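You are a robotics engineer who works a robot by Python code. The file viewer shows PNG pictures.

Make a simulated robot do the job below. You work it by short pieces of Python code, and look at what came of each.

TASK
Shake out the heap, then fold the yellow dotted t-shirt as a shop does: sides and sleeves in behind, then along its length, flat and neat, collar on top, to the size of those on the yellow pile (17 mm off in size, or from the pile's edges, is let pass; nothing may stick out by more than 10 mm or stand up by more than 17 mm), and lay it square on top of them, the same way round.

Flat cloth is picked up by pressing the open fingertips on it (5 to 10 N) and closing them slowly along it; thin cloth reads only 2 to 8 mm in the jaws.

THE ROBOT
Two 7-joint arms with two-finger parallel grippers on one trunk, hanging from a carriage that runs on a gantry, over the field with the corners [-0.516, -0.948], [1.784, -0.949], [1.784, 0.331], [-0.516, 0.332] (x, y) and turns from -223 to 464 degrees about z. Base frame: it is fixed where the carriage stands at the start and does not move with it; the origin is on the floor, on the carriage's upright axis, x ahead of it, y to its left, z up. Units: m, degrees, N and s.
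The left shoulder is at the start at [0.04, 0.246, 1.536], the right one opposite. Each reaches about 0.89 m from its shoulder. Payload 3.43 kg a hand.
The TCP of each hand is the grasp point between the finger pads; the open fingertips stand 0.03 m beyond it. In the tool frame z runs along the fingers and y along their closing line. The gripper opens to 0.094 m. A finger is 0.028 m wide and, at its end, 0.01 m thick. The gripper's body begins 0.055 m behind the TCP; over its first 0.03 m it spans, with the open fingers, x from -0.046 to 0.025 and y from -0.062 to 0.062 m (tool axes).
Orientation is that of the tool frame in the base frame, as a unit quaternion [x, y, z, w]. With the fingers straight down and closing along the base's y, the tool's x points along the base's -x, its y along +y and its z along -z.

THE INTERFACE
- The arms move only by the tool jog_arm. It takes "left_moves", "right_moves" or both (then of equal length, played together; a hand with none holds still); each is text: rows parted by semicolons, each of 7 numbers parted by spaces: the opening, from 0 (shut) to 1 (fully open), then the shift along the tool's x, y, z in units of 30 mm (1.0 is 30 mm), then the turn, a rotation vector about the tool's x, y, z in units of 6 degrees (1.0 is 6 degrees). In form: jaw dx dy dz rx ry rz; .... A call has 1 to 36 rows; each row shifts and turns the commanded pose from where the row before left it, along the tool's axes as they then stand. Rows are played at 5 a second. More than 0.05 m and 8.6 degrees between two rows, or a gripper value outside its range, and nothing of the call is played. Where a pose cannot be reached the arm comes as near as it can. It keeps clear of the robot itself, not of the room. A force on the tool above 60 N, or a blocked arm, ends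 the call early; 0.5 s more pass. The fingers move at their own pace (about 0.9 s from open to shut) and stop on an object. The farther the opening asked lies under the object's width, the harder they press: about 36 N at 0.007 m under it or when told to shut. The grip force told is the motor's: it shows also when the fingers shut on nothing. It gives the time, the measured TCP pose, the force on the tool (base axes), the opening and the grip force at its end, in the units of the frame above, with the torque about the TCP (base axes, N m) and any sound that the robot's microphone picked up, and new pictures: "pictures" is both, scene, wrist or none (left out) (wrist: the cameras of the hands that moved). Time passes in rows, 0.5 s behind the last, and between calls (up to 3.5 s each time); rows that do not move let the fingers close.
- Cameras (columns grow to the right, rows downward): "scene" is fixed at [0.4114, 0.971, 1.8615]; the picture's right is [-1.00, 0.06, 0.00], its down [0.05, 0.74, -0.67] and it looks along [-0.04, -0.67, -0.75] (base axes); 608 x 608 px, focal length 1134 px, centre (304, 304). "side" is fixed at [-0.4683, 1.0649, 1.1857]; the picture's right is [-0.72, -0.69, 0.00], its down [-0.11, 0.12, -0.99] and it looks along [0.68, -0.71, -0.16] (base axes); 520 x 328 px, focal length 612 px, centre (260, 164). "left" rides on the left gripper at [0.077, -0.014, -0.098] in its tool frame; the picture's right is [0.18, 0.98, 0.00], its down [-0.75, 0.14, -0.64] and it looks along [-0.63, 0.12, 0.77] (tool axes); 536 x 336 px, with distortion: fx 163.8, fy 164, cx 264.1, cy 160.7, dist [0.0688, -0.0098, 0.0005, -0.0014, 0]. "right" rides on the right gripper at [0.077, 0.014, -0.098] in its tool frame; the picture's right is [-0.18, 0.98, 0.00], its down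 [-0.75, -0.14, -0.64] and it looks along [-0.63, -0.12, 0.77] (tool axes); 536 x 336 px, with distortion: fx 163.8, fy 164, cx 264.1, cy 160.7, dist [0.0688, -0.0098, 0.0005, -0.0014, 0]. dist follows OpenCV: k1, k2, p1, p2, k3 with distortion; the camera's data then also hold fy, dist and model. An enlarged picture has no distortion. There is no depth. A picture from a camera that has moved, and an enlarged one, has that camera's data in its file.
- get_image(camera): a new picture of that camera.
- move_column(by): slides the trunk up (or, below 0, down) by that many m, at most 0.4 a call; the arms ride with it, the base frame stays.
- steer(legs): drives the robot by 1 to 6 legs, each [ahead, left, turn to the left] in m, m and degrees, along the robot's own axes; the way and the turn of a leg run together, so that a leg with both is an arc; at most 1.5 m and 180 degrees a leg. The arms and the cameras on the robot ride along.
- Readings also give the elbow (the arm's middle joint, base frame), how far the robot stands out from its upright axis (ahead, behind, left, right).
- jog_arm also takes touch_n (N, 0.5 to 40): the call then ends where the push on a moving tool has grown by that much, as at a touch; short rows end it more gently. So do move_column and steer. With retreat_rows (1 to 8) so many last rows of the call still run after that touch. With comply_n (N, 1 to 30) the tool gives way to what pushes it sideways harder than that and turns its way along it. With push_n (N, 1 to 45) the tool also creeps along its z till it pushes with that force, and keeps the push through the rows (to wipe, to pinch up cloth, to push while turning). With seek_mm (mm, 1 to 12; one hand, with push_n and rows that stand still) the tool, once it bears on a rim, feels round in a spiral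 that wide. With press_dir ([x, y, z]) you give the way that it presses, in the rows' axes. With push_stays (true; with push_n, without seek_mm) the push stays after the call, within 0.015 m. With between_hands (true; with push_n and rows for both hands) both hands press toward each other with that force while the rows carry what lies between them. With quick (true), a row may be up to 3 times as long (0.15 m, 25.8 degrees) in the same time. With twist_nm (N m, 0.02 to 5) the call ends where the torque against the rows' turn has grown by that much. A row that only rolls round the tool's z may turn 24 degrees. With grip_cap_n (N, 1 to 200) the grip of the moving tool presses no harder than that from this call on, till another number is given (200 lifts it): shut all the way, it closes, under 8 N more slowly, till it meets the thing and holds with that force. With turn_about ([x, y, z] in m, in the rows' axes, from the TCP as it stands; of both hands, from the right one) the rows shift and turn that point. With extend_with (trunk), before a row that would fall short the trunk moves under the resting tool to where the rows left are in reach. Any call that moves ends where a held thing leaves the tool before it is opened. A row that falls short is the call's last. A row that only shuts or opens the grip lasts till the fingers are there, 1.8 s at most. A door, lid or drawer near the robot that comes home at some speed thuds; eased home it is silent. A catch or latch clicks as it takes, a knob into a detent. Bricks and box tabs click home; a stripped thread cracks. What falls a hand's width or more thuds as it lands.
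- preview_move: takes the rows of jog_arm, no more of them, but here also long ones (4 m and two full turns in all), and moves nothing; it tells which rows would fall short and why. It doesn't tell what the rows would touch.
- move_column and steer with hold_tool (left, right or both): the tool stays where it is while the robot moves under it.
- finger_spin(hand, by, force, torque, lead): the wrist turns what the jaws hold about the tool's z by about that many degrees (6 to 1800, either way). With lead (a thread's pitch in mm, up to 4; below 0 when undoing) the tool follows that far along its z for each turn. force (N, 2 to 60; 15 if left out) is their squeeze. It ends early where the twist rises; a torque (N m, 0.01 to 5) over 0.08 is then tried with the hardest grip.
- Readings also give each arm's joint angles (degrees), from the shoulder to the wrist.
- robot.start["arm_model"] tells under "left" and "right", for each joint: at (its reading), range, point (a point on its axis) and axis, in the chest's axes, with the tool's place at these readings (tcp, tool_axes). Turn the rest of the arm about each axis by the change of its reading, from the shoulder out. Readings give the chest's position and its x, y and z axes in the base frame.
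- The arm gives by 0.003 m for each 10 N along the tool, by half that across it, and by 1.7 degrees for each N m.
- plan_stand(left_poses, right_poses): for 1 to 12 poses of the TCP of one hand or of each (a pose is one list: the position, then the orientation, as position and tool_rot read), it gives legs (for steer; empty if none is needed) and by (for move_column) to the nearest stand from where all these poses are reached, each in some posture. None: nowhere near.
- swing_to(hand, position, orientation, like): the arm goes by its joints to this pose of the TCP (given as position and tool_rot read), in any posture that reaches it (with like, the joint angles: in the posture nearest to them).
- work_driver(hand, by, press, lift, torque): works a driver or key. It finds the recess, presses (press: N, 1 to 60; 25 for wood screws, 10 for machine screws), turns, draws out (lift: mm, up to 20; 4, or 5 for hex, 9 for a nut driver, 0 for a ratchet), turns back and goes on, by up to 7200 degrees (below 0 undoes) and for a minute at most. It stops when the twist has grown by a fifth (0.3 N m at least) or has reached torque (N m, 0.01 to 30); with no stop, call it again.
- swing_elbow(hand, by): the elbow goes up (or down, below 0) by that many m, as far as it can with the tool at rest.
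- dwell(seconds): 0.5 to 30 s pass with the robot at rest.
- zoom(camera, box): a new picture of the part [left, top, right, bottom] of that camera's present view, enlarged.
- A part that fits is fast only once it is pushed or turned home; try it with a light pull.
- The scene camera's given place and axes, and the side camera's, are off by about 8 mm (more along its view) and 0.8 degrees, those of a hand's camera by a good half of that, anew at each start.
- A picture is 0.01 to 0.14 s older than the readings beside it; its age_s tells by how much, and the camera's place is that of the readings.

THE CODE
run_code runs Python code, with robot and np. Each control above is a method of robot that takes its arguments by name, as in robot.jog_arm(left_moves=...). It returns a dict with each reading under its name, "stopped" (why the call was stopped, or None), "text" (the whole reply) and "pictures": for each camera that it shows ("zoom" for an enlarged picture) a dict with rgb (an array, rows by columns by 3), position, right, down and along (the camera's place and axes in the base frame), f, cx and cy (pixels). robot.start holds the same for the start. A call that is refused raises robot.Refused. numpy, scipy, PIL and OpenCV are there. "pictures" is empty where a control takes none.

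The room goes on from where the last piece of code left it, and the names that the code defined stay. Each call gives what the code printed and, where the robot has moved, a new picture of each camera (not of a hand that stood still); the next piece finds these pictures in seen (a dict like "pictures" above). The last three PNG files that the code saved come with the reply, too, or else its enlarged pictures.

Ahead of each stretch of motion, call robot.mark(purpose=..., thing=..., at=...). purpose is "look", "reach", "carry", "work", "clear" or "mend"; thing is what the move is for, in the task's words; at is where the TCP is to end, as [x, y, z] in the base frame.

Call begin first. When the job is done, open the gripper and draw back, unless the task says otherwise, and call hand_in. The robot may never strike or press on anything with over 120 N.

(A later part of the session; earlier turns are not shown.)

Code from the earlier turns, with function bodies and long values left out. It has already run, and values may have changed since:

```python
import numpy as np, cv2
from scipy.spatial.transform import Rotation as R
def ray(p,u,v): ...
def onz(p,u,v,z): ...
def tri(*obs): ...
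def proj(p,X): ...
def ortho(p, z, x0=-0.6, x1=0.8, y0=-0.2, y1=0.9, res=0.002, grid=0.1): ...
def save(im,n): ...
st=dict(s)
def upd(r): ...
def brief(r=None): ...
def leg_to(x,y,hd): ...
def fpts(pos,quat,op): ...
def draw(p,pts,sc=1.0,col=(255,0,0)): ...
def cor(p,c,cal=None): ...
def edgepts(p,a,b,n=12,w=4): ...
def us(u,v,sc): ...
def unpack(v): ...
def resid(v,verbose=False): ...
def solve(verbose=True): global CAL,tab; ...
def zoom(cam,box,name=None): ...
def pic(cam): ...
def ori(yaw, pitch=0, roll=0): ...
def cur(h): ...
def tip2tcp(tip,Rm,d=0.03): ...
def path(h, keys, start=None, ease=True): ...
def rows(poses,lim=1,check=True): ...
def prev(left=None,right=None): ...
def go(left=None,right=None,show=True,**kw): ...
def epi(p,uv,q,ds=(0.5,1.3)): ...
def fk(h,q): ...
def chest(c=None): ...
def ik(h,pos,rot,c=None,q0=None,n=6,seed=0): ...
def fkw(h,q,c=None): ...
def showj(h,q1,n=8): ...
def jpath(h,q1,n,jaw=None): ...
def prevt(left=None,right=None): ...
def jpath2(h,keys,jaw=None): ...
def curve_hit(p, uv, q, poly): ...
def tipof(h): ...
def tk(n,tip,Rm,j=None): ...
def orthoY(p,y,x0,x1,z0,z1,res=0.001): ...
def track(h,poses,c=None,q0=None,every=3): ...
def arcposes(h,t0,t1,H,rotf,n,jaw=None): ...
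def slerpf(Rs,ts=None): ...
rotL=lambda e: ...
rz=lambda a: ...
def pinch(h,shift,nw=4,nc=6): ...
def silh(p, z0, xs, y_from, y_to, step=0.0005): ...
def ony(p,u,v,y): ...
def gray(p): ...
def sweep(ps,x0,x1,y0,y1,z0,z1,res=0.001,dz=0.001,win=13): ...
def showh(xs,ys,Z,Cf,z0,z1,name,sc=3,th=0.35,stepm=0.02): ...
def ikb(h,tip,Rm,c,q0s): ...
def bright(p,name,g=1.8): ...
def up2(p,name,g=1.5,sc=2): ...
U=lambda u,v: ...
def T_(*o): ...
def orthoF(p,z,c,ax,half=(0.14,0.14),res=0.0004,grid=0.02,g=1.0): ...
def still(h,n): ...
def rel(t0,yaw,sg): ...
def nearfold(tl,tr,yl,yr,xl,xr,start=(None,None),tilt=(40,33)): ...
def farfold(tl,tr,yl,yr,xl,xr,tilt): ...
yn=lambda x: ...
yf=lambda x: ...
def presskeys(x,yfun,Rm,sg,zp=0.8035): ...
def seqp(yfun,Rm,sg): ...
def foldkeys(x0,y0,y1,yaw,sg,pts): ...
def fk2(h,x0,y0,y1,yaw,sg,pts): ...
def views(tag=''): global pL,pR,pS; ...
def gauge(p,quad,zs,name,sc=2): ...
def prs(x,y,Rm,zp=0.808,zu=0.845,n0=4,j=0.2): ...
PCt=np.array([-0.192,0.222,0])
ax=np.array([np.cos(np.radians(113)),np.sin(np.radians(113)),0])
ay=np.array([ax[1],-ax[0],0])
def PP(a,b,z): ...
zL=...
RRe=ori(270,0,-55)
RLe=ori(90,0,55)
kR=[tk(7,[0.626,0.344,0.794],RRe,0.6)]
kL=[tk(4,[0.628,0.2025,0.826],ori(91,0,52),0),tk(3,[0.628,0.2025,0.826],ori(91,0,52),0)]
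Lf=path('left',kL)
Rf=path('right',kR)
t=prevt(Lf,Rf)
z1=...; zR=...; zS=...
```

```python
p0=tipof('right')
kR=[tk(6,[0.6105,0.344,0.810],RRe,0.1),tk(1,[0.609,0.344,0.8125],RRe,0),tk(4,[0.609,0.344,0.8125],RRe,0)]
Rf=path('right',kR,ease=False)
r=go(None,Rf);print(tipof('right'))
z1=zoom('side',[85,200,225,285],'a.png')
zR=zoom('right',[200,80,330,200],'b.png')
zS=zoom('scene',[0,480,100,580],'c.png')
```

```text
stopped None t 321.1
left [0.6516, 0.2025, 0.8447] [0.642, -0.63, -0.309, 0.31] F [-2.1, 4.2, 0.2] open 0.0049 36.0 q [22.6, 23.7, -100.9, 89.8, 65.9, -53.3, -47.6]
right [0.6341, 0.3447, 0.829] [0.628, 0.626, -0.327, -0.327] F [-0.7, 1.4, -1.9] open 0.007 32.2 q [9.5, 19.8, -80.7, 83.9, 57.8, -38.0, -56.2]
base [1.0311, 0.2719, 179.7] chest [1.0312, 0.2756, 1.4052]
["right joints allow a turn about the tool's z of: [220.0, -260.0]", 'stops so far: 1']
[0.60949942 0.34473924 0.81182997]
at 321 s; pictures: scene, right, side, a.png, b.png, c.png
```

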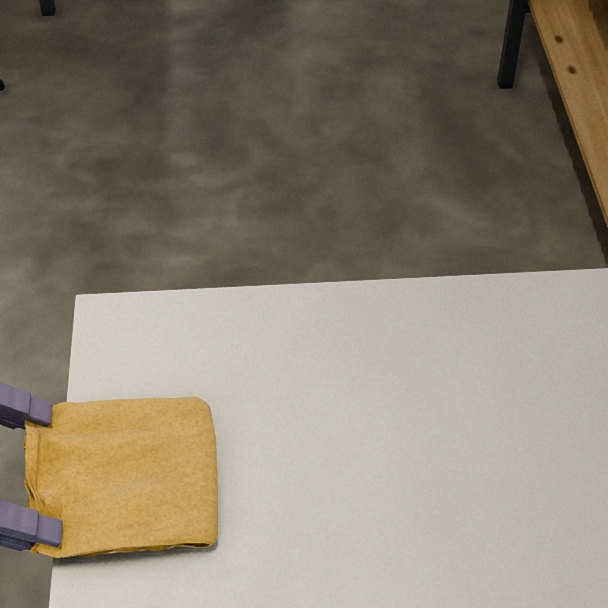

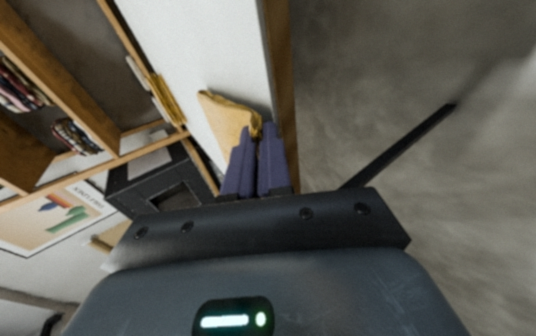

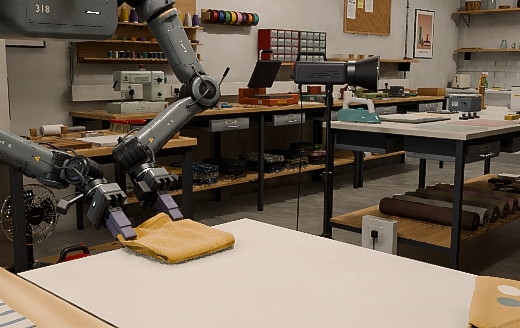

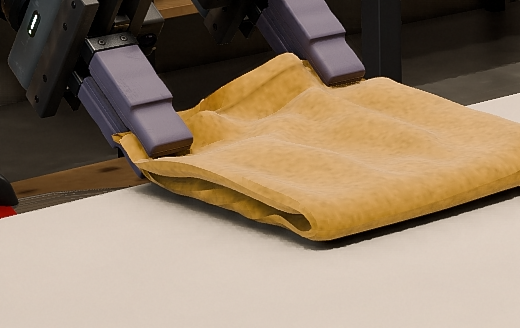

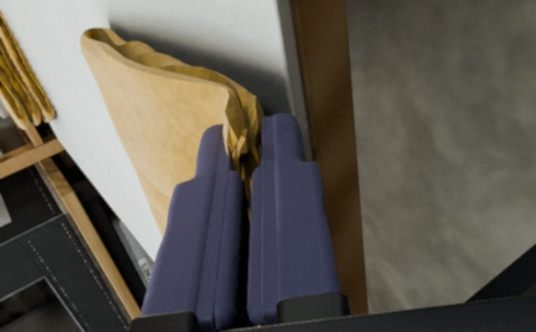

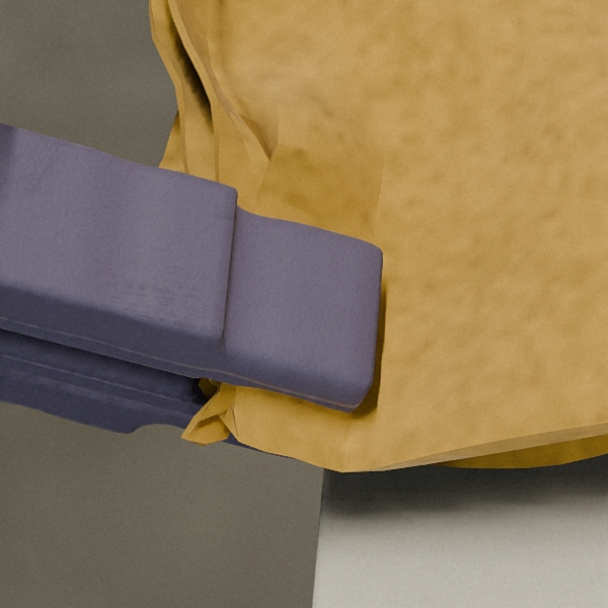

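```python
kL=[tk(2,[0.629,0.2025,0.826],ori(91,0,52),0.2),tk(1,[0.631,0.2025,0.826],ori(91,0,52),0.2),tk(4,[0.668,0.2025,0.826],ori(90,0,54),0.22),tk(3,[0.682,0.2025,0.826],RLe,0.6)]
Lf=path('left',kL);t=prevt(Lf,None);print(t[:300])
if t.startswith('every'):
    robot.mark(purpose='mend',thing='grip all layers of the near collar-end corner',at=[0.636,0.20,0.83])
    r=go(Lf,None)
    z1=zoom('side',[105,190,245,275],'a.png')
    zL=zoom('left',[180,60,380,190],'b.png')
    zS=zoom('scene',[0,385,185,570],'c.png')
```

```text
every row is in reach
stopped None t 323.5
left [0.7072, 0.2031, 0.8427] [0.628, -0.626, -0.326, 0.328] F [-0.8, 3.3, -1.1] open 0.056 0.0 q [12.0, 22.4, -97.6, 90.3, 76.4, -42.7, -59.5]
right [0.6344, 0.3447, 0.83] [0.628, 0.626, -0.327, -0.327] F [-3.2, 1.5, -0.5] open 0.007 32.4 q [9.5, 19.9, -80.8, 84.1, 58.0, -38.1, -56.4]
base [1.0311, 0.2719, 179.7] chest [1.0313, 0.2755, 1.4051]
["left joints allow a turn about the tool's z of: [120.0, -170.0]", 'stops so far: 1']
at 324 s; pictures: scene, left, side, a.png, b.png, c.png
```

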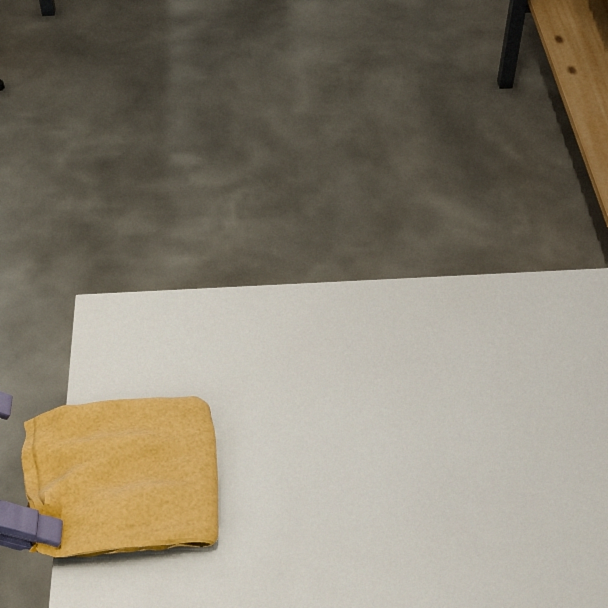

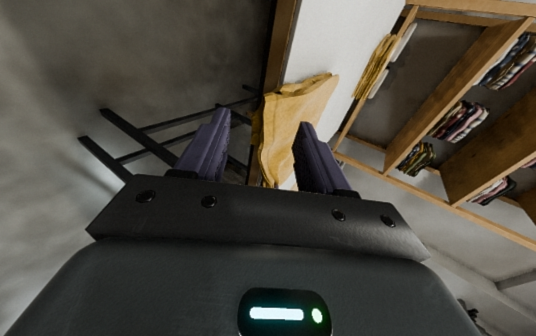

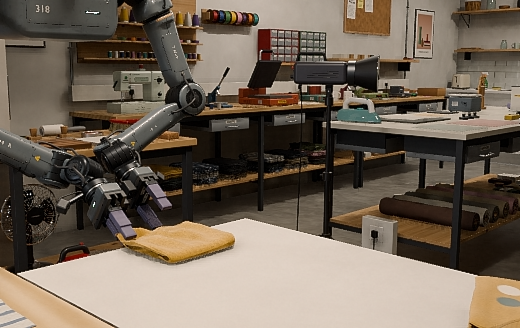

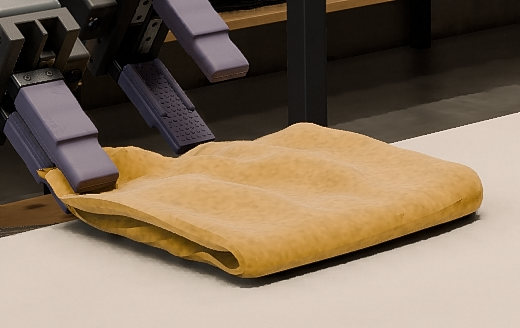

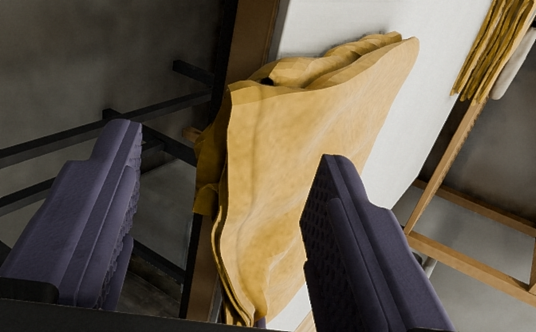

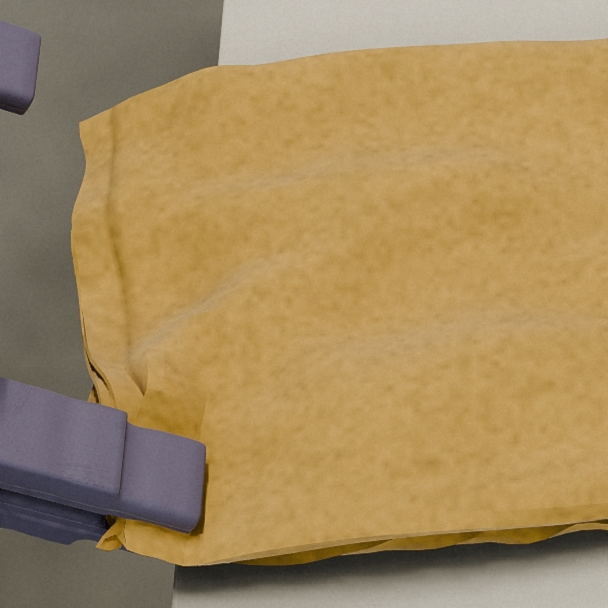

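```python
print('hem corner',tri((zS,80,123),(zL,230,86)))
for z in(0.78,0.79,0.80,0.81): print(z,'sh',onz(zL,268,62,z).round(4),'collar',onz(zL,195,135,z).round(4),'flap',onz(zL,193,212,z).round(4))
zz=zoom('left',[240,65,330,150],'a.png')
zR=zoom('right',[215,130,325,200],'b.png')
```

```text
hem corner (array([0.65557446, 0.1861168 , 0.80437861]), [0.0018, 0.0018])
0.78 sh [0.5801 0.1931 0.78  ] collar [0.6364 0.2184 0.78  ] flap [0.6287 0.2649 0.78  ]
0.79 sh [0.5996 0.1877 0.79  ] collar [0.6507 0.2107 0.79  ] flap [0.6438 0.2529 0.79  ]
0.8 sh [0.6192 0.1823 0.8   ] collar [0.665 0.203 0.8  ] flap [0.6588 0.2408 0.8   ]
0.81 sh [0.6387 0.1769 0.81  ] collar [0.6793 0.1952 0.81  ] flap [0.6738 0.2287 0.81  ]
at 324 s; pictures: a.png, b.png
```

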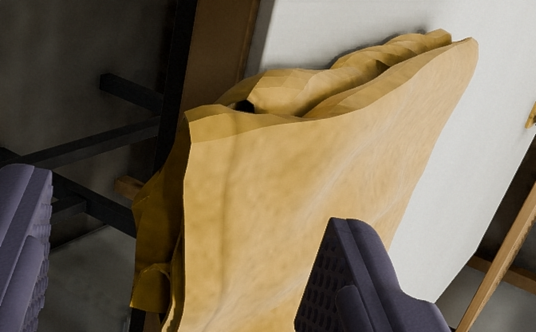

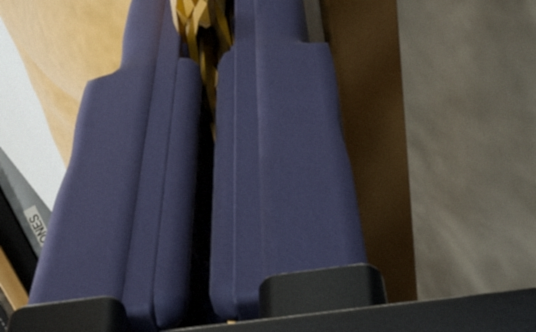

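```python
pS=pic('scene');save(ortho(pS,0.814,0.42,0.68,0.15,0.40,0.0004,0.02),'c.png')
cL=np.array([0.6095+0.0375*0.574,0.202,0.817-0.0375*0.819])
kL=[tk(3,[0.675,0.202,0.808],RLe,0.8),tk(5,cL,RLe,0.8)]
Lf=path('left',kL);t=prevt(Lf,None);print(t[:300])
if t.startswith('every'):
    r=go(Lf,None);print(tipof('left'))
    z1=zoom('side',[105,190,245,275],'a.png')
    zL=zoom('left',[180,60,380,190],'b.png')
```

```text
every row is in reach
stopped None t 325.5
left [0.6545, 0.2019, 0.8034] [-0.627, 0.628, 0.325, -0.327] F [-0.8, 2.0, -0.1] open 0.0749 0.1 q [13.3, 20.4, -91.0, 79.4, 61.0, -40.2, -47.8]
right [0.6341, 0.3446, 0.83] [0.628, 0.626, -0.327, -0.327] F [-2.4, 0.4, -1.2] open 0.007 32.7 q [9.5, 19.9, -80.8, 84.1, 58.0, -38.1, -56.4]
base [1.0311, 0.2719, 179.7] chest [1.0311, 0.2756, 1.4051]
["left joints allow a turn about the tool's z of: [180.0, -260.0]", 'stops so far: 1']
[0.62995378 0.20184426 0.78615239]
at 326 s; pictures: scene, left, side, c.png, a.png, b.png
```

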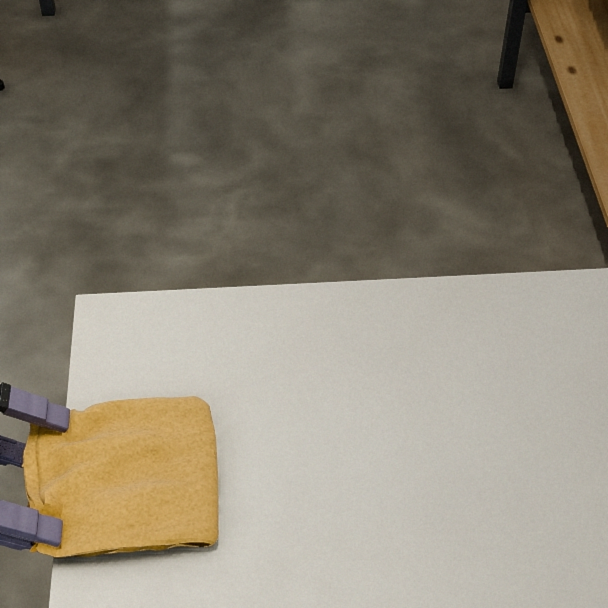

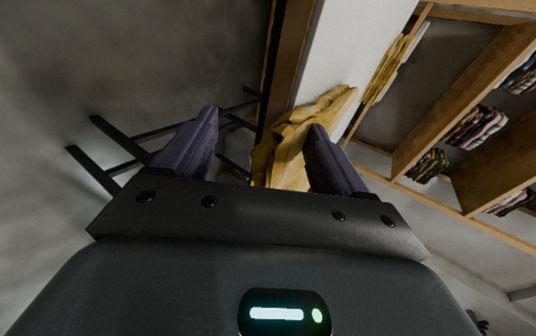

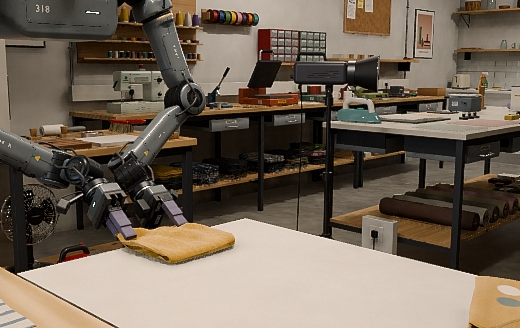

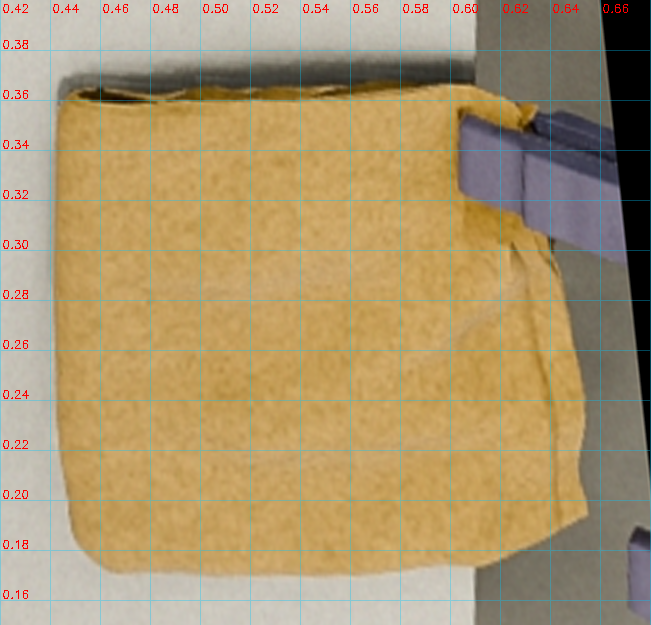

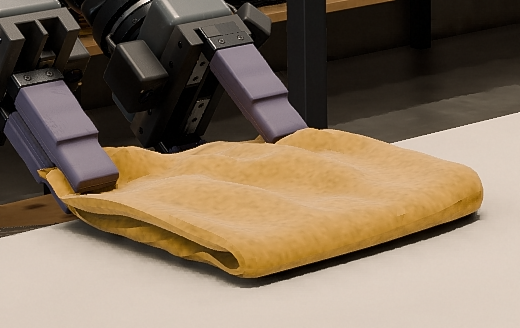

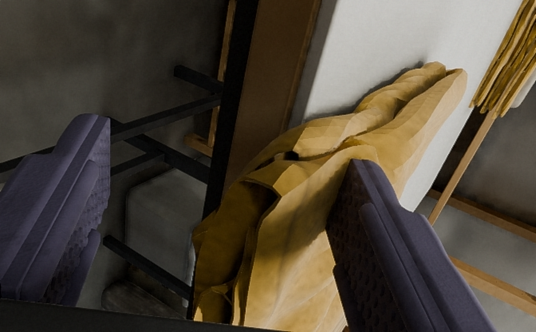

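```python
kL=[tk(8,[0.611,0.202,0.8095],RLe,0.1),tk(1,[0.6095,0.202,0.8125],RLe,0),tk(4,[0.6095,0.202,0.8125],RLe,0)]
Lf=path('left',kL,ease=False)
r=go(Lf,None);print(tipof('left'))
z1=zoom('side',[105,190,245,275],'a.png')
zL=zoom('left',[205,75,345,195],'b.png')
zS=zoom('scene',[0,385,185,570],'c.png')
```

```text
stopped None t 328.3
left [0.635, 0.2019, 0.8305] [0.628, -0.627, -0.326, 0.325] F [-0.8, 2.9, 0.1] open 0.0073 33.8 q [15.2, 22.1, -89.5, 84.6, 60.6, -43.1, -50.8]
right [0.6341, 0.3445, 0.83] [0.628, 0.626, -0.327, -0.327] F [-1.2, 1.3, -1.6] open 0.007 32.4 q [9.5, 19.9, -80.8, 84.1, 58.0, -38.1, -56.4]
base [1.0311, 0.2719, 179.7] chest [1.0311, 0.2756, 1.4051]
["left joints allow a turn about the tool's z of: [190.0, -250.0]", 'stops so far: 1']
[0.61047545 0.20191813 0.81322151]
at 328 s; pictures: scene, left, side, a.png, b.png, c.png
```

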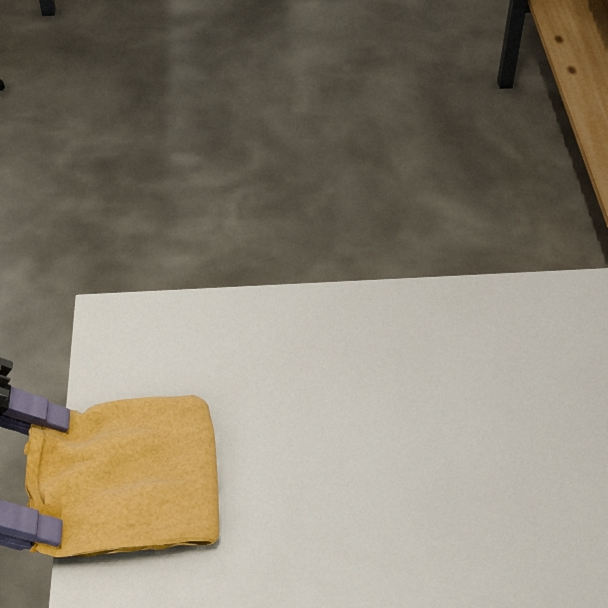

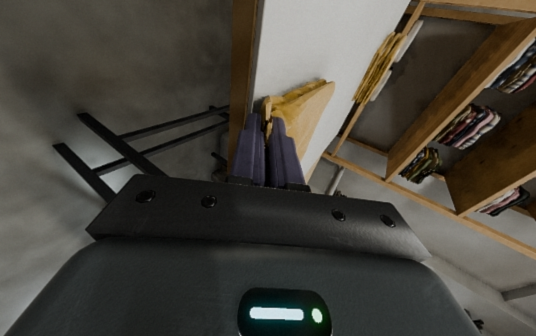

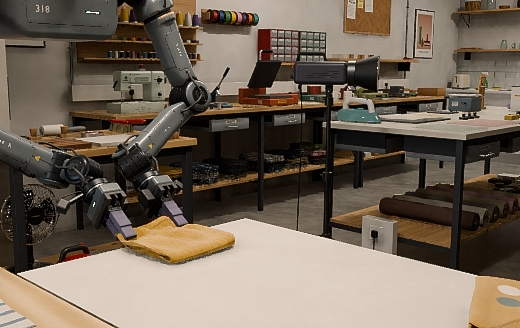

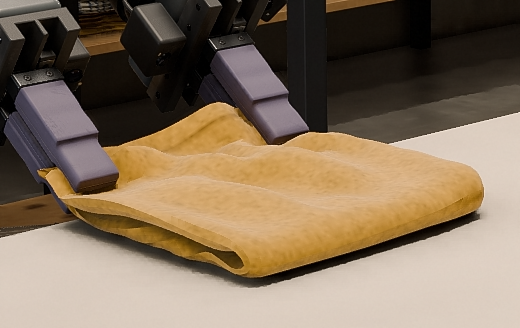

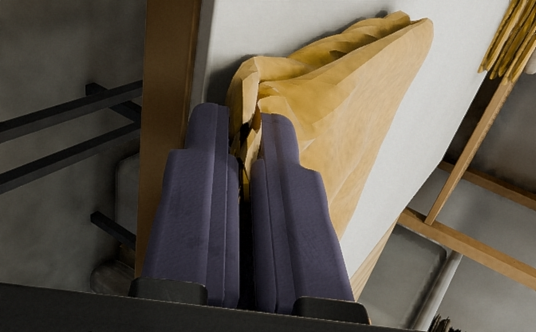

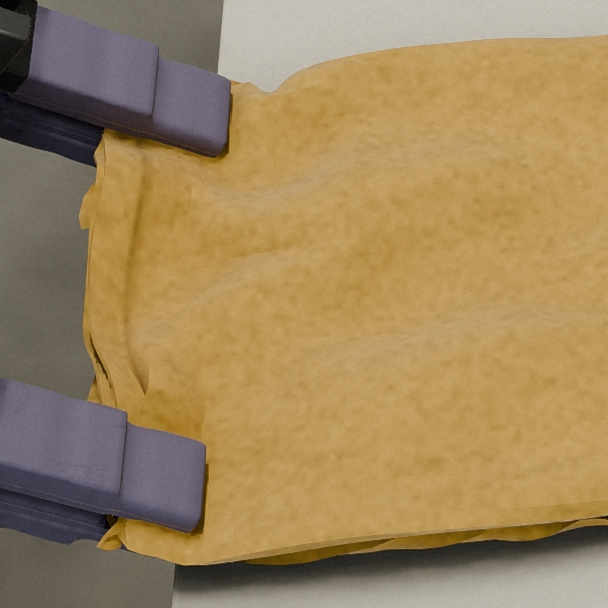

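```python
sL=zoom('left',[320,0,536,260],'a.png');sR=zoom('right',[0,0,230,260],'b.png')
print(sL['rgb'].shape,sR['rgb'].shape)
# rectify onto plane x=-0.45 (right = +y, up = z)
def onx(p,x,y0=-0.7,y1=1.0,z0=0.6,z1=2.0,res=0.003):
    ys=np.arange(y0,y1,res);zs=np.arange(z1,z0,-res);Y,Z=np.meshgrid(ys,zs)
    uv=proj(p,np.stack([np.full_like(Y,x),Y,Z],-1)).astype(np.float32);im=cv2.remap(np.ascontiguousarray(p['rgb']),uv[...,0],uv[...,1],cv2.INTER_CUBIC)
    im=np.clip(im*1.4,0,255).astype(np.uint8)
    for gy in np.arange(y0,y1,0.2):
        c=int((gy-y0)/res);cv2.line(im,(c,0),(c,8),(255,0,0),1);cv2.putText(im,f'{gy:.1f}',(c+2,20),0,0.38,(255,0,0),1)
    for gz in np.arange(z0,z1,0.2):
        r_=int((z1-gz)/res);cv2.line(im,(0,r_),(8,r_),(255,0,0),1);cv2.putText(im,f'{gz:.1f}',(10,r_),0,0.38,(255,0,0),1)
    return im
pL=pic('left');pR=pic('right')
save(np.vstack([onx(pL,-0.45),onx(pR,-0.45)]),'c.png')
```

```text
(332, 536, 3) (332, 536, 3)
at 328 s; pictures: a.png, b.png, c.png
```

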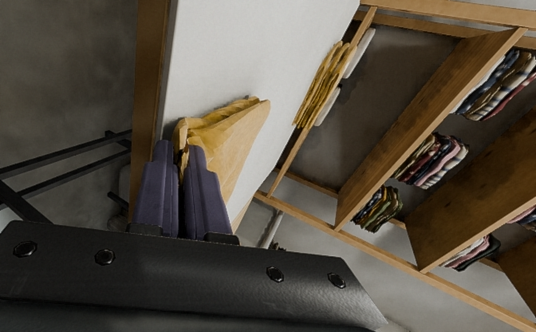

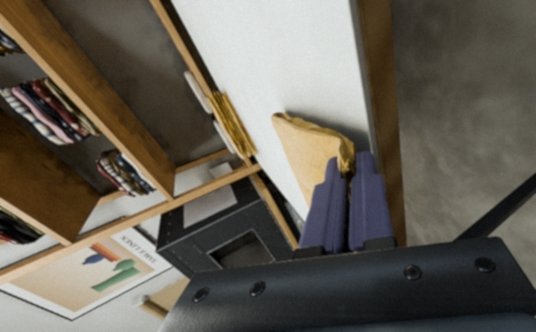

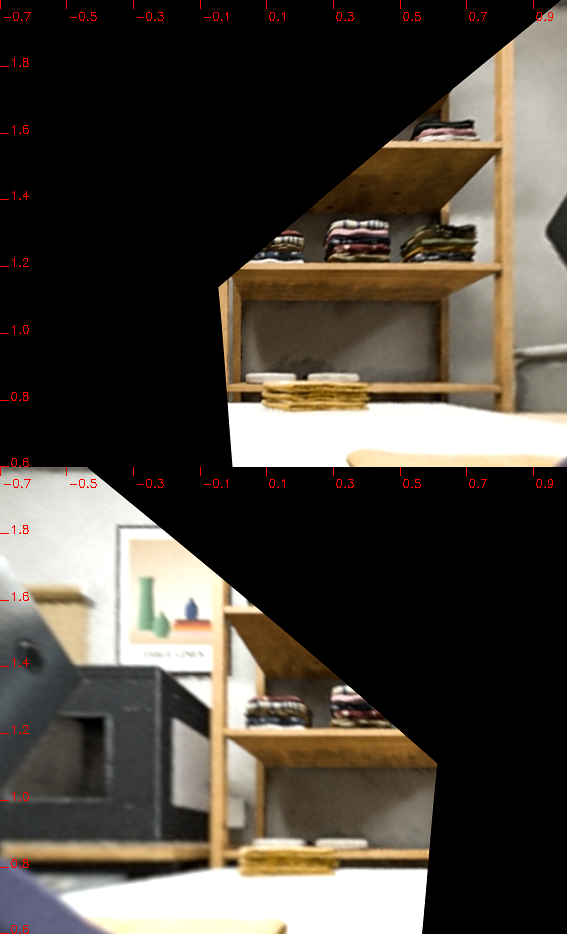

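```python
p_,R_,pts=fk('left',np.array(st['left_joint angles']));print(np.round(np.linalg.norm(np.array(pts)-p_,axis=1),3))
def keyposes(pl=-4,pr=4):
    out=[]
    for a,z,t in[(-0.112,1.04,0),(-0.02,0.95,12),(0.06,0.875,24),(0.115,0.872,22)]:
        out.append([('left',PP(a,-0.071,z),ori(23,pl,-t)),('right',PP(a,0.071,z),ori(203,pr,t))])
    return out
import itertools,time
t0=time.time();res=[]
for hd,dist,lat,cz in itertools.product([113,125,140],[0.25,0.32],[0.0,0.06],[1.5,1.58]):
    u=np.array([np.cos(np.radians(hd)),np.sin(np.radians(hd))]);v=np.array([u[1],-u[0]]);b=PCt[:2]-dist*u+lat*v
    m=99;ex=9;q0={'left':[0,10,-40,110,0,-90,-60],'right':[0,10,-40,110,0,-90,-60]};ep=0
    for ks in keyposes():
        for h,tp,Rm in ks:
            o=ik(h,tip2tcp(tp,Rm),Rm,c=(b[0],b[1],cz,hd),q0=q0[h],n=1);q0[h]=o['q'];m=min(m,o['margin']);ep=max(ep,o['ep'])
            if h=='left': ex=min(ex,o['elbow'][0])
    print(hd,dist,lat,cz,b.round(2),'margin',m,'ep',ep,'elbow x',ex)
print(time.time()-t0)
```

```text
[0.683 0.697 0.622 0.462 0.253 0.19  0.135]
113 0.25 0.0 1.5 [-0.09 -0.01] margin 5.4 ep 0 elbow x -0.44
113 0.25 0.0 1.58 [-0.09 -0.01] margin 16.6 ep 0 elbow x -0.45
113 0.25 0.06 1.5 [-0.04  0.02] margin 2.7 ep 0 elbow x -0.46
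113 0.25 0.06 1.58 [-0.04  0.02] margin 11.5 ep 0 elbow x -0.44
113 0.32 0.0 1.5 [-0.07 -0.07] margin 3.4 ep 0 elbow x -0.37
113 0.32 0.0 1.58 [-0.07 -0.07] margin 8.3 ep 9.8 elbow x -0.38
113 0.32 0.06 1.5 [-0.01 -0.05] margin 6.7 ep 0 elbow x -0.34
113 0.32 0.06 1.58 [-0.01 -0.05] margin 5.9 ep 15.3 elbow x -0.34
125 0.25 0.0 1.5 [-0.05  0.02] margin 6.8 ep 0 elbow x -0.37
125 0.25 0.0 1.58 [-0.05  0.02] margin 10.7 ep 0 elbow x -0.37
125 0.25 0.06 1.5 [0.   0.05] margin 2.2 ep 0 elbow x -0.4
125 0.25 0.06 1.58 [0.   0.05] margin 15.7 ep 0 elbow x -0.35
125 0.32 0.0 1.5 [-0.01 -0.04] margin 4.7 ep 0 elbow x -0.29
125 0.32 0.0 1.58 [-0.01 -0.04] margin 6.4 ep 19.7 elbow x -0.28
125 0.32 0.06 1.5 [ 0.04 -0.01] margin 6.8 ep 0 elbow x -0.28
125 0.32 0.06 1.58 [ 0.04 -0.01] margin 8.1 ep 10.1 elbow x -0.25
140 0.25 0.0 1.5 [-0.    0.06] margin 6.5 ep 0 elbow x -0.26
140 0.25 0.0 1.58 [-0.    0.06] margin 2.0 ep 4.6 elbow x -0.26
140 0.25 0.06 1.5 [0.04 0.11] margin 2.8 ep 0 elbow x -0.28
140 0.25 0.06 1.58 [0.04 0.11] margin 13.4 ep 0 elbow x -0.24
140 0.32 0.0 1.5 [0.05 0.02] margin 2.4 ep 0.2 elbow x -0.24
140 0.32 0.0 1.58 [0.05 0.02] margin 3.3 ep 29.3 elbow x -0.22
140 0.32 0.06 1.5 [0.09 0.06] margin 6.8 ep 0 elbow x -0.22
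140 0.32 0.06 1.58 [0.09 0.06] margin 7.4 ep 17.4 elbow x -0.2
7.325855493545532
at 328 s; pictures: none, as the robot has not moved
```

```python
tl=tipof('left');tr=tipof('right')
kL=[tk(2,[0.609,0.2015,0.83],ori(90,0,53),0),tk(6,[0.59,0.2005,0.905],ori(90,0,28),0)]
kR=[tk(2,[0.608,0.345,0.83],ori(270,0,-53),0),tk(6,[0.589,0.3455,0.905],ori(270,0,-28),0)]
Lf=path('left',kL);Rf=path('right',kR);t=prevt(Lf,Rf);print(t[:300])
if t.startswith('every'):
    robot.mark(purpose='carry',thing='folded yellow dotted t-shirt',at=[-0.28,0.26,0.90])
    r=go(Lf,Rf)
    z1=zoom('side',[95,170,255,280],'a.png')
    zL=zoom('left',[200,60,360,160]);zR=zoom('right',[165,65,325,165]);save(np.vstack([zL['rgb'],zR['rgb']]),'b.png')
    zS=zoom('scene',[20,340,250,570],'c.png')
```

```text
every row is in reach
stopped None t 330.4
left [0.6044, 0.2002, 0.9311] [-0.685, 0.686, 0.172, -0.175] F [-1.5, 1.4, -0.7] open 0.0073 33.2 q [8.0, 22.0, -52.7, 108.3, 19.2, -78.5, -53.0]
right [0.6024, 0.3448, 0.9311] [0.687, 0.686, -0.17, -0.169] F [-0.4, 1.7, -1.3] open 0.007 32.2 q [7.4, 18.5, -52.5, 106.7, 27.8, -78.5, -62.9]
base [1.0311, 0.2718, 179.7] chest [1.0311, 0.2754, 1.405]
["left joints allow a turn about the tool's z of: [270.0, -140.0]", "right joints allow a turn about the tool's z of: [120.0, -270.0]", 'stops so far: 1']
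at 331 s; pictures: scene, right, left, side, a.png, b.png, c.png
```

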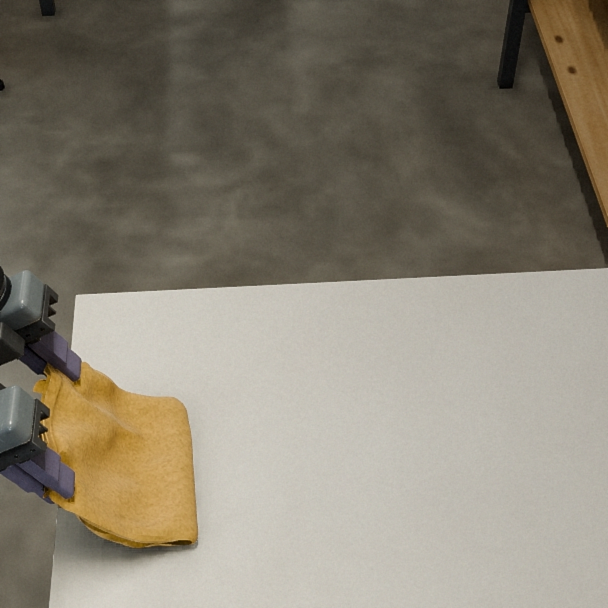

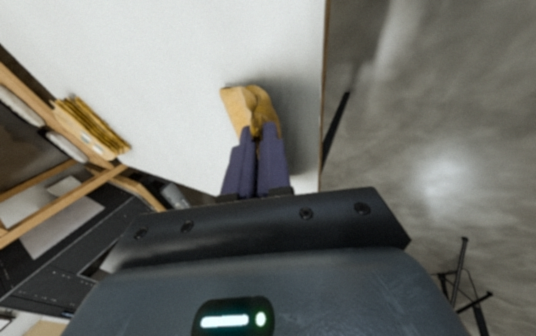

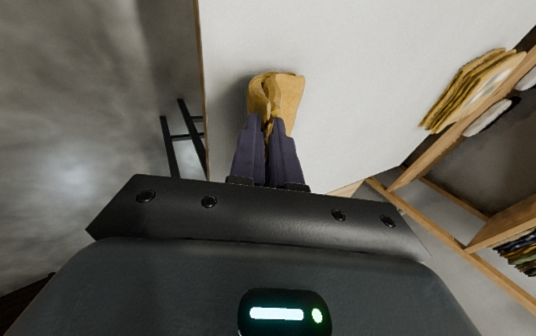

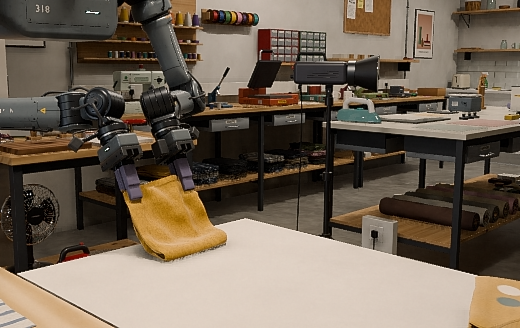

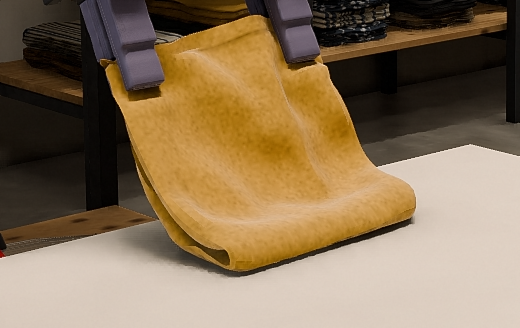

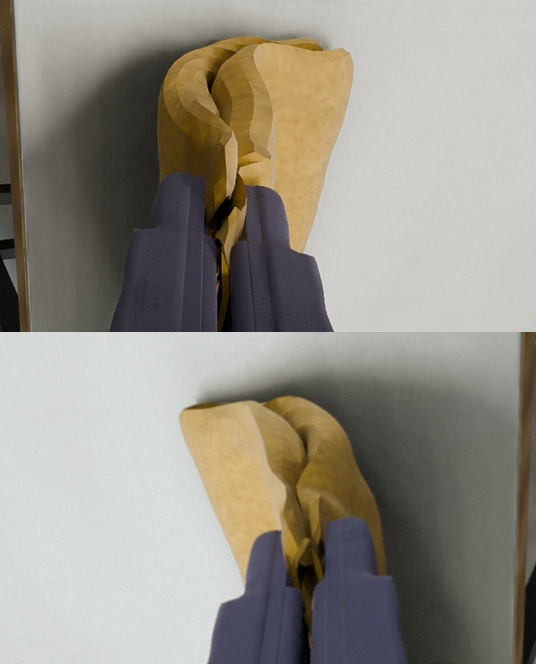

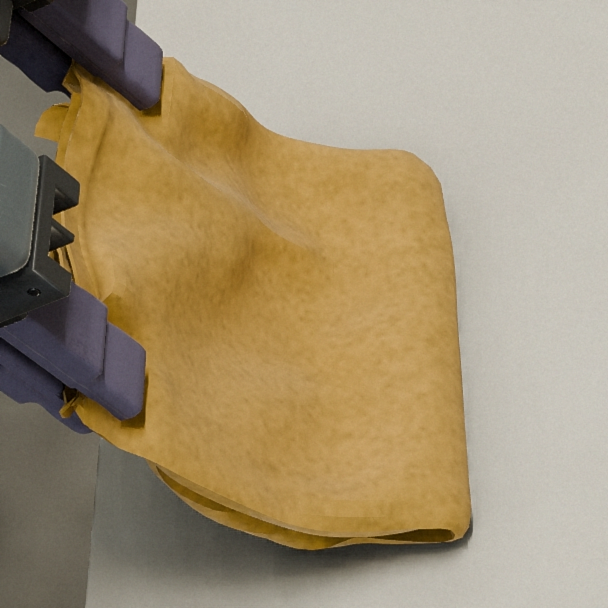

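```python
r=upd(robot.move_column(by=0.18));brief(r);print(tipof('left'),tipof('right'))
BF=(0.03,0.09,135.0)
def to_now(p,Rm,BF=BF):
    cx,cy,_=st['chest position'];hd=st['robot x, y, heading'][2];Rz=R.from_euler('z',hd-BF[2],degrees=True)
    q=Rz.apply(np.array(p)-np.array([BF[0],BF[1],0]))+np.array([cx,cy,0]);return q,Rz*Rm
tL,RL2=to_now(PP(-0.112,-0.0725,1.062),ori(23,0,0));tR,RR2=to_now(PP(-0.112,0.0725,1.062),ori(203,0,0))
print(tL,tR)
def pair(keys,sp=None):
    # keys: (n,centre,yawL,tilt,pitchL,pitchR,jaw,spacing)
    kl=[];kr=[]
    for n,c,yw,t,pl,pr,j,s in keys:
        d=np.array([np.cos(np.radians(yw)),np.sin(np.radians(yw)),0])*s/2
        kl.append(tk(n,np.array(c)-d,ori(yw,pl,t),j));kr.append(tk(n,np.array(c)+d,ori(yw+180,pr,-t),j))
    return path('left',kl),path('right',kr)
c0=(tipof('left')+tipof('right'))/2;c1=(tL+tR)/2;yw1=23+st['robot x, y, heading'][2]-135
Lf,Rf=pair([(8,(c0+c1)/2,(90+yw1)/2,12,0,0,0,0.145),(8,c1,yw1,0,0,0,0,0.145)])
print(prevt(Lf,Rf)[:400])
for h,G in(('left',Lf),('right',Rf)): print(ik(h,G[-1][0],G[-1][1],n=1))
z1=zoom('side',[85,110,255,260],'a.png')
```

```text
stopped None t 333.4
left [0.6044, 0.201, 1.1099] [-0.685, 0.686, 0.173, -0.174] F [-0.8, 2.3, -1.3] open 0.0073 34.0 q [8.1, 22.0, -52.9, 108.2, 19.4, -78.3, -53.1]
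right [0.6025, 0.3448, 1.1102] [0.687, 0.686, -0.171, -0.17] F [-0.1, -0.1, -0.3] open 0.007 31.8 q [7.7, 19.0, -52.8, 106.8, 26.2, -78.5, -60.9]
base [1.0311, 0.2719, 179.7] chest [1.0311, 0.2756, 1.5843]
[0.59012823 0.20096928 1.08351221] [0.58846409 0.34476906 1.083686  ]
[0.85656733 0.10369511 1.062     ] [0.91158848 0.23785052 1.062     ]
every row is in reach
{'q': array([ -26.,   32.,  -45.,  132.,   49.,  -91., -107.]), 'ep': 0.0, 'er': 0.0, 'margin': 12.5, 'elbow': array([ 1.1 , -0.13,  1.31])}
{'q': array([  -4.,   16.,  -74.,  116.,    0., -100.,    6.]), 'ep': 0.0, 'er': 0.0, 'margin': 15.1, 'elbow': array([1.01, 0.59, 1.25])}
at 334 s; pictures: scene, right, left, side, a.png
```

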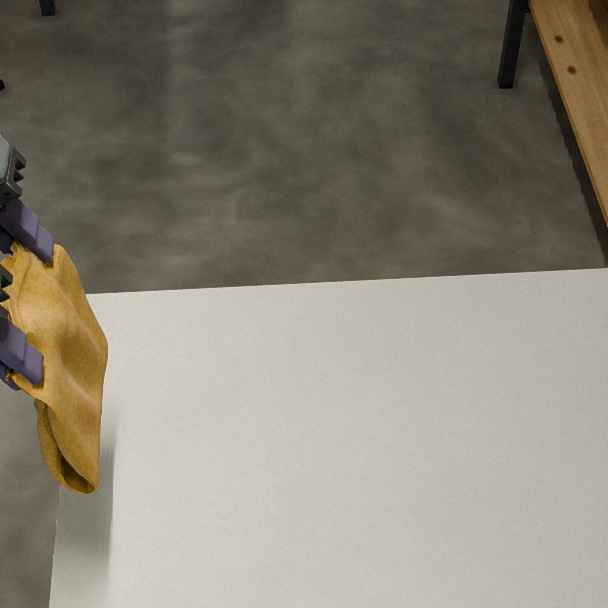

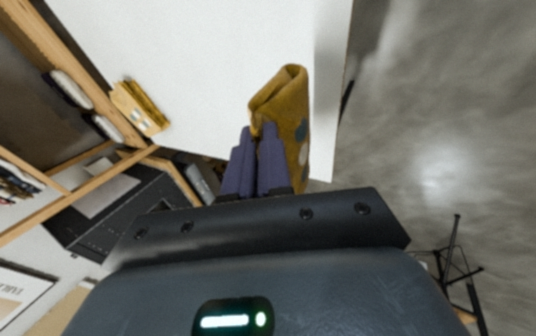

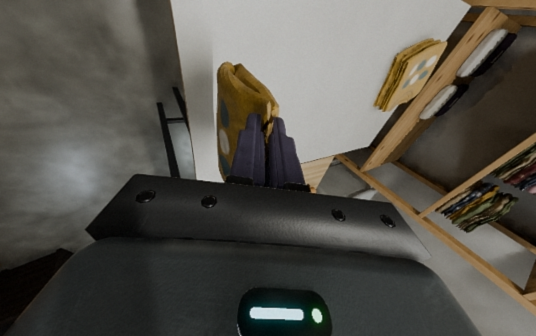

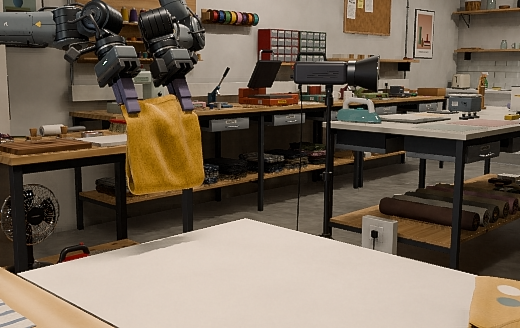

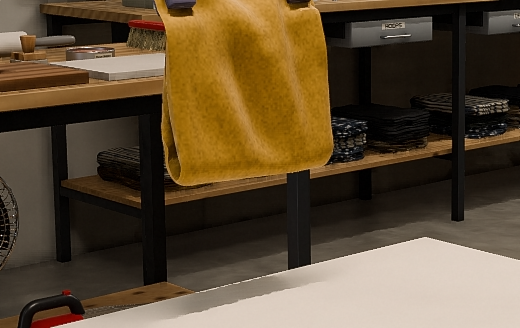

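```python
pS=pic('scene');pSd=pic('side');pL=pic('left');pR=pic('right')
print('far bottom',tri((pS,88,492),(z1,180,185),(pR,295,65)))
print('near bottom',tri((z1,328,166),(pL,229,63)))
Lf,Rf=pair([(8,(c0+c1)/2,(90+yw1)/2,12,0,0,0,0.146),(8,c1,yw1,0,0,0,0,0.147)])
r=go(Lf,Rf)
print(leg_to(0.13,0.10,135),tipof('left'),tipof('right'))
```

```text
far bottom (array([0.56192301, 0.3633096 , 0.9228105 ]), [0.0026, 0.0007, 0.0021])
near bottom (array([0.55884748, 0.18732388, 0.91718986]), [0.0012, 0.0012])
stopped None t 339.0
left [0.8556, 0.1024, 1.0945] [-0.557, 0.831, 0.001, 0.001] F [-2.0, 1.0, -1.4] open 0.0073 33.4 q [-39.1, 19.6, -22.7, 133.0, 3.8, -89.9, -86.3]
right [0.9125, 0.2392, 1.093] [0.829, 0.559, 0.001, 0.0] F [-1.1, 1.1, 0.8] open 0.007 31.4 q [-2.6, 16.5, -77.0, 116.5, 6.8, -100.1, 2.6]
base [1.0311, 0.2719, 179.7] chest [1.0311, 0.2755, 1.5851]
["left joints allow a turn about the tool's z of: [110.0, -290.0]", "right joints allow a turn about the tool's z of: [200.0, -220.0]", 'stops so far: 1']
[0.7851646372424009, 0.5187115692066251, -44.69999999999999] [0.85561643 0.10248321 1.06450012] [0.91254975 0.23923355 1.06300006]
at 339 s; pictures: scene, right, left, side
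```

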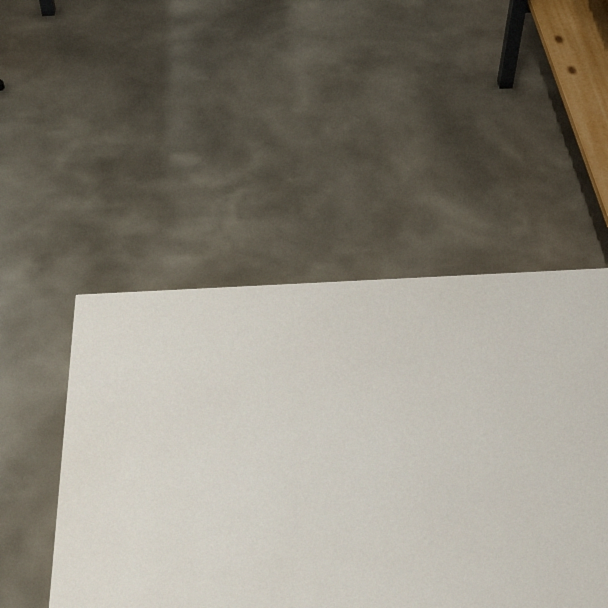

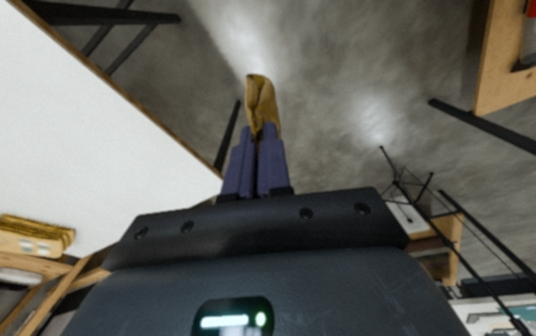

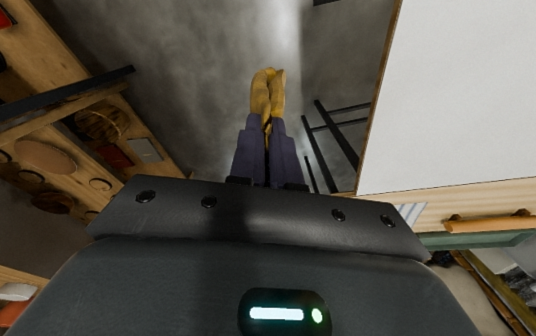

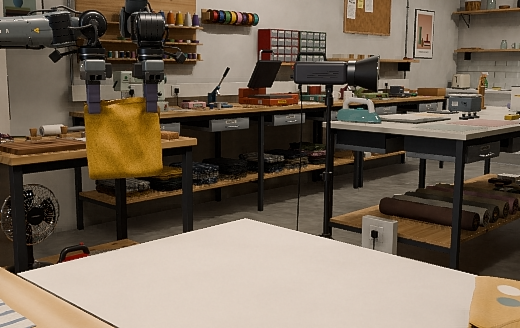

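```python
r=upd(robot.steer(legs=[leg_to(BF[0],BF[1],BF[2])]));brief(r);print(r['text'][-300:])
def rel(p):
    d=np.array(p)-PCt;return np.round([d@ax,d@ay,p[2]],4)
print(rel(tipof('left')),rel(tipof('right')))
views();z1=zoom('side',[340,130,520,328],'a.png')
```

```text
stopped None t 345.3
left [-0.2119, 0.109, 1.0939] [-0.192, 0.981, 0.0, 0.002] F [0.2, 0.5, -1.8] open 0.0073 33.1 q [-39.1, 19.5, -22.7, 132.9, 3.8, -89.9, -86.2]
right [-0.0743, 0.164, 1.0928] [0.981, 0.194, 0.002, 0.0] F [0.4, 1.6, -0.9] open 0.007 31.4 q [-2.7, 16.5, -76.8, 116.5, 6.8, -100.1, 2.4]
base [0.0354, 0.1052, 133.7] chest [0.0343, 0.1043, 1.5851]
1.2521]
trunk travel left (down, up): [-0.738, 0.043]
robot x, y, heading: [0.0354, 0.1052, 133.7]
stands out: [0.28, 0.22, 0.42, 0.38]
chest position: [0.0343, 0.1043, 1.5851]
chest axes: [[-0.6953, 0.7187, 0.0], [-0.7187, -0.6953, -0.0002], [-0.0001, -0.0001, 1.0]]
stops so far: 1
cut short: leg 1
[-0.0963 -0.0624  1.0639] [-0.0994  0.0858  1.0628]
at 346 s; pictures: scene, right, left, side, b.png, a.png
```

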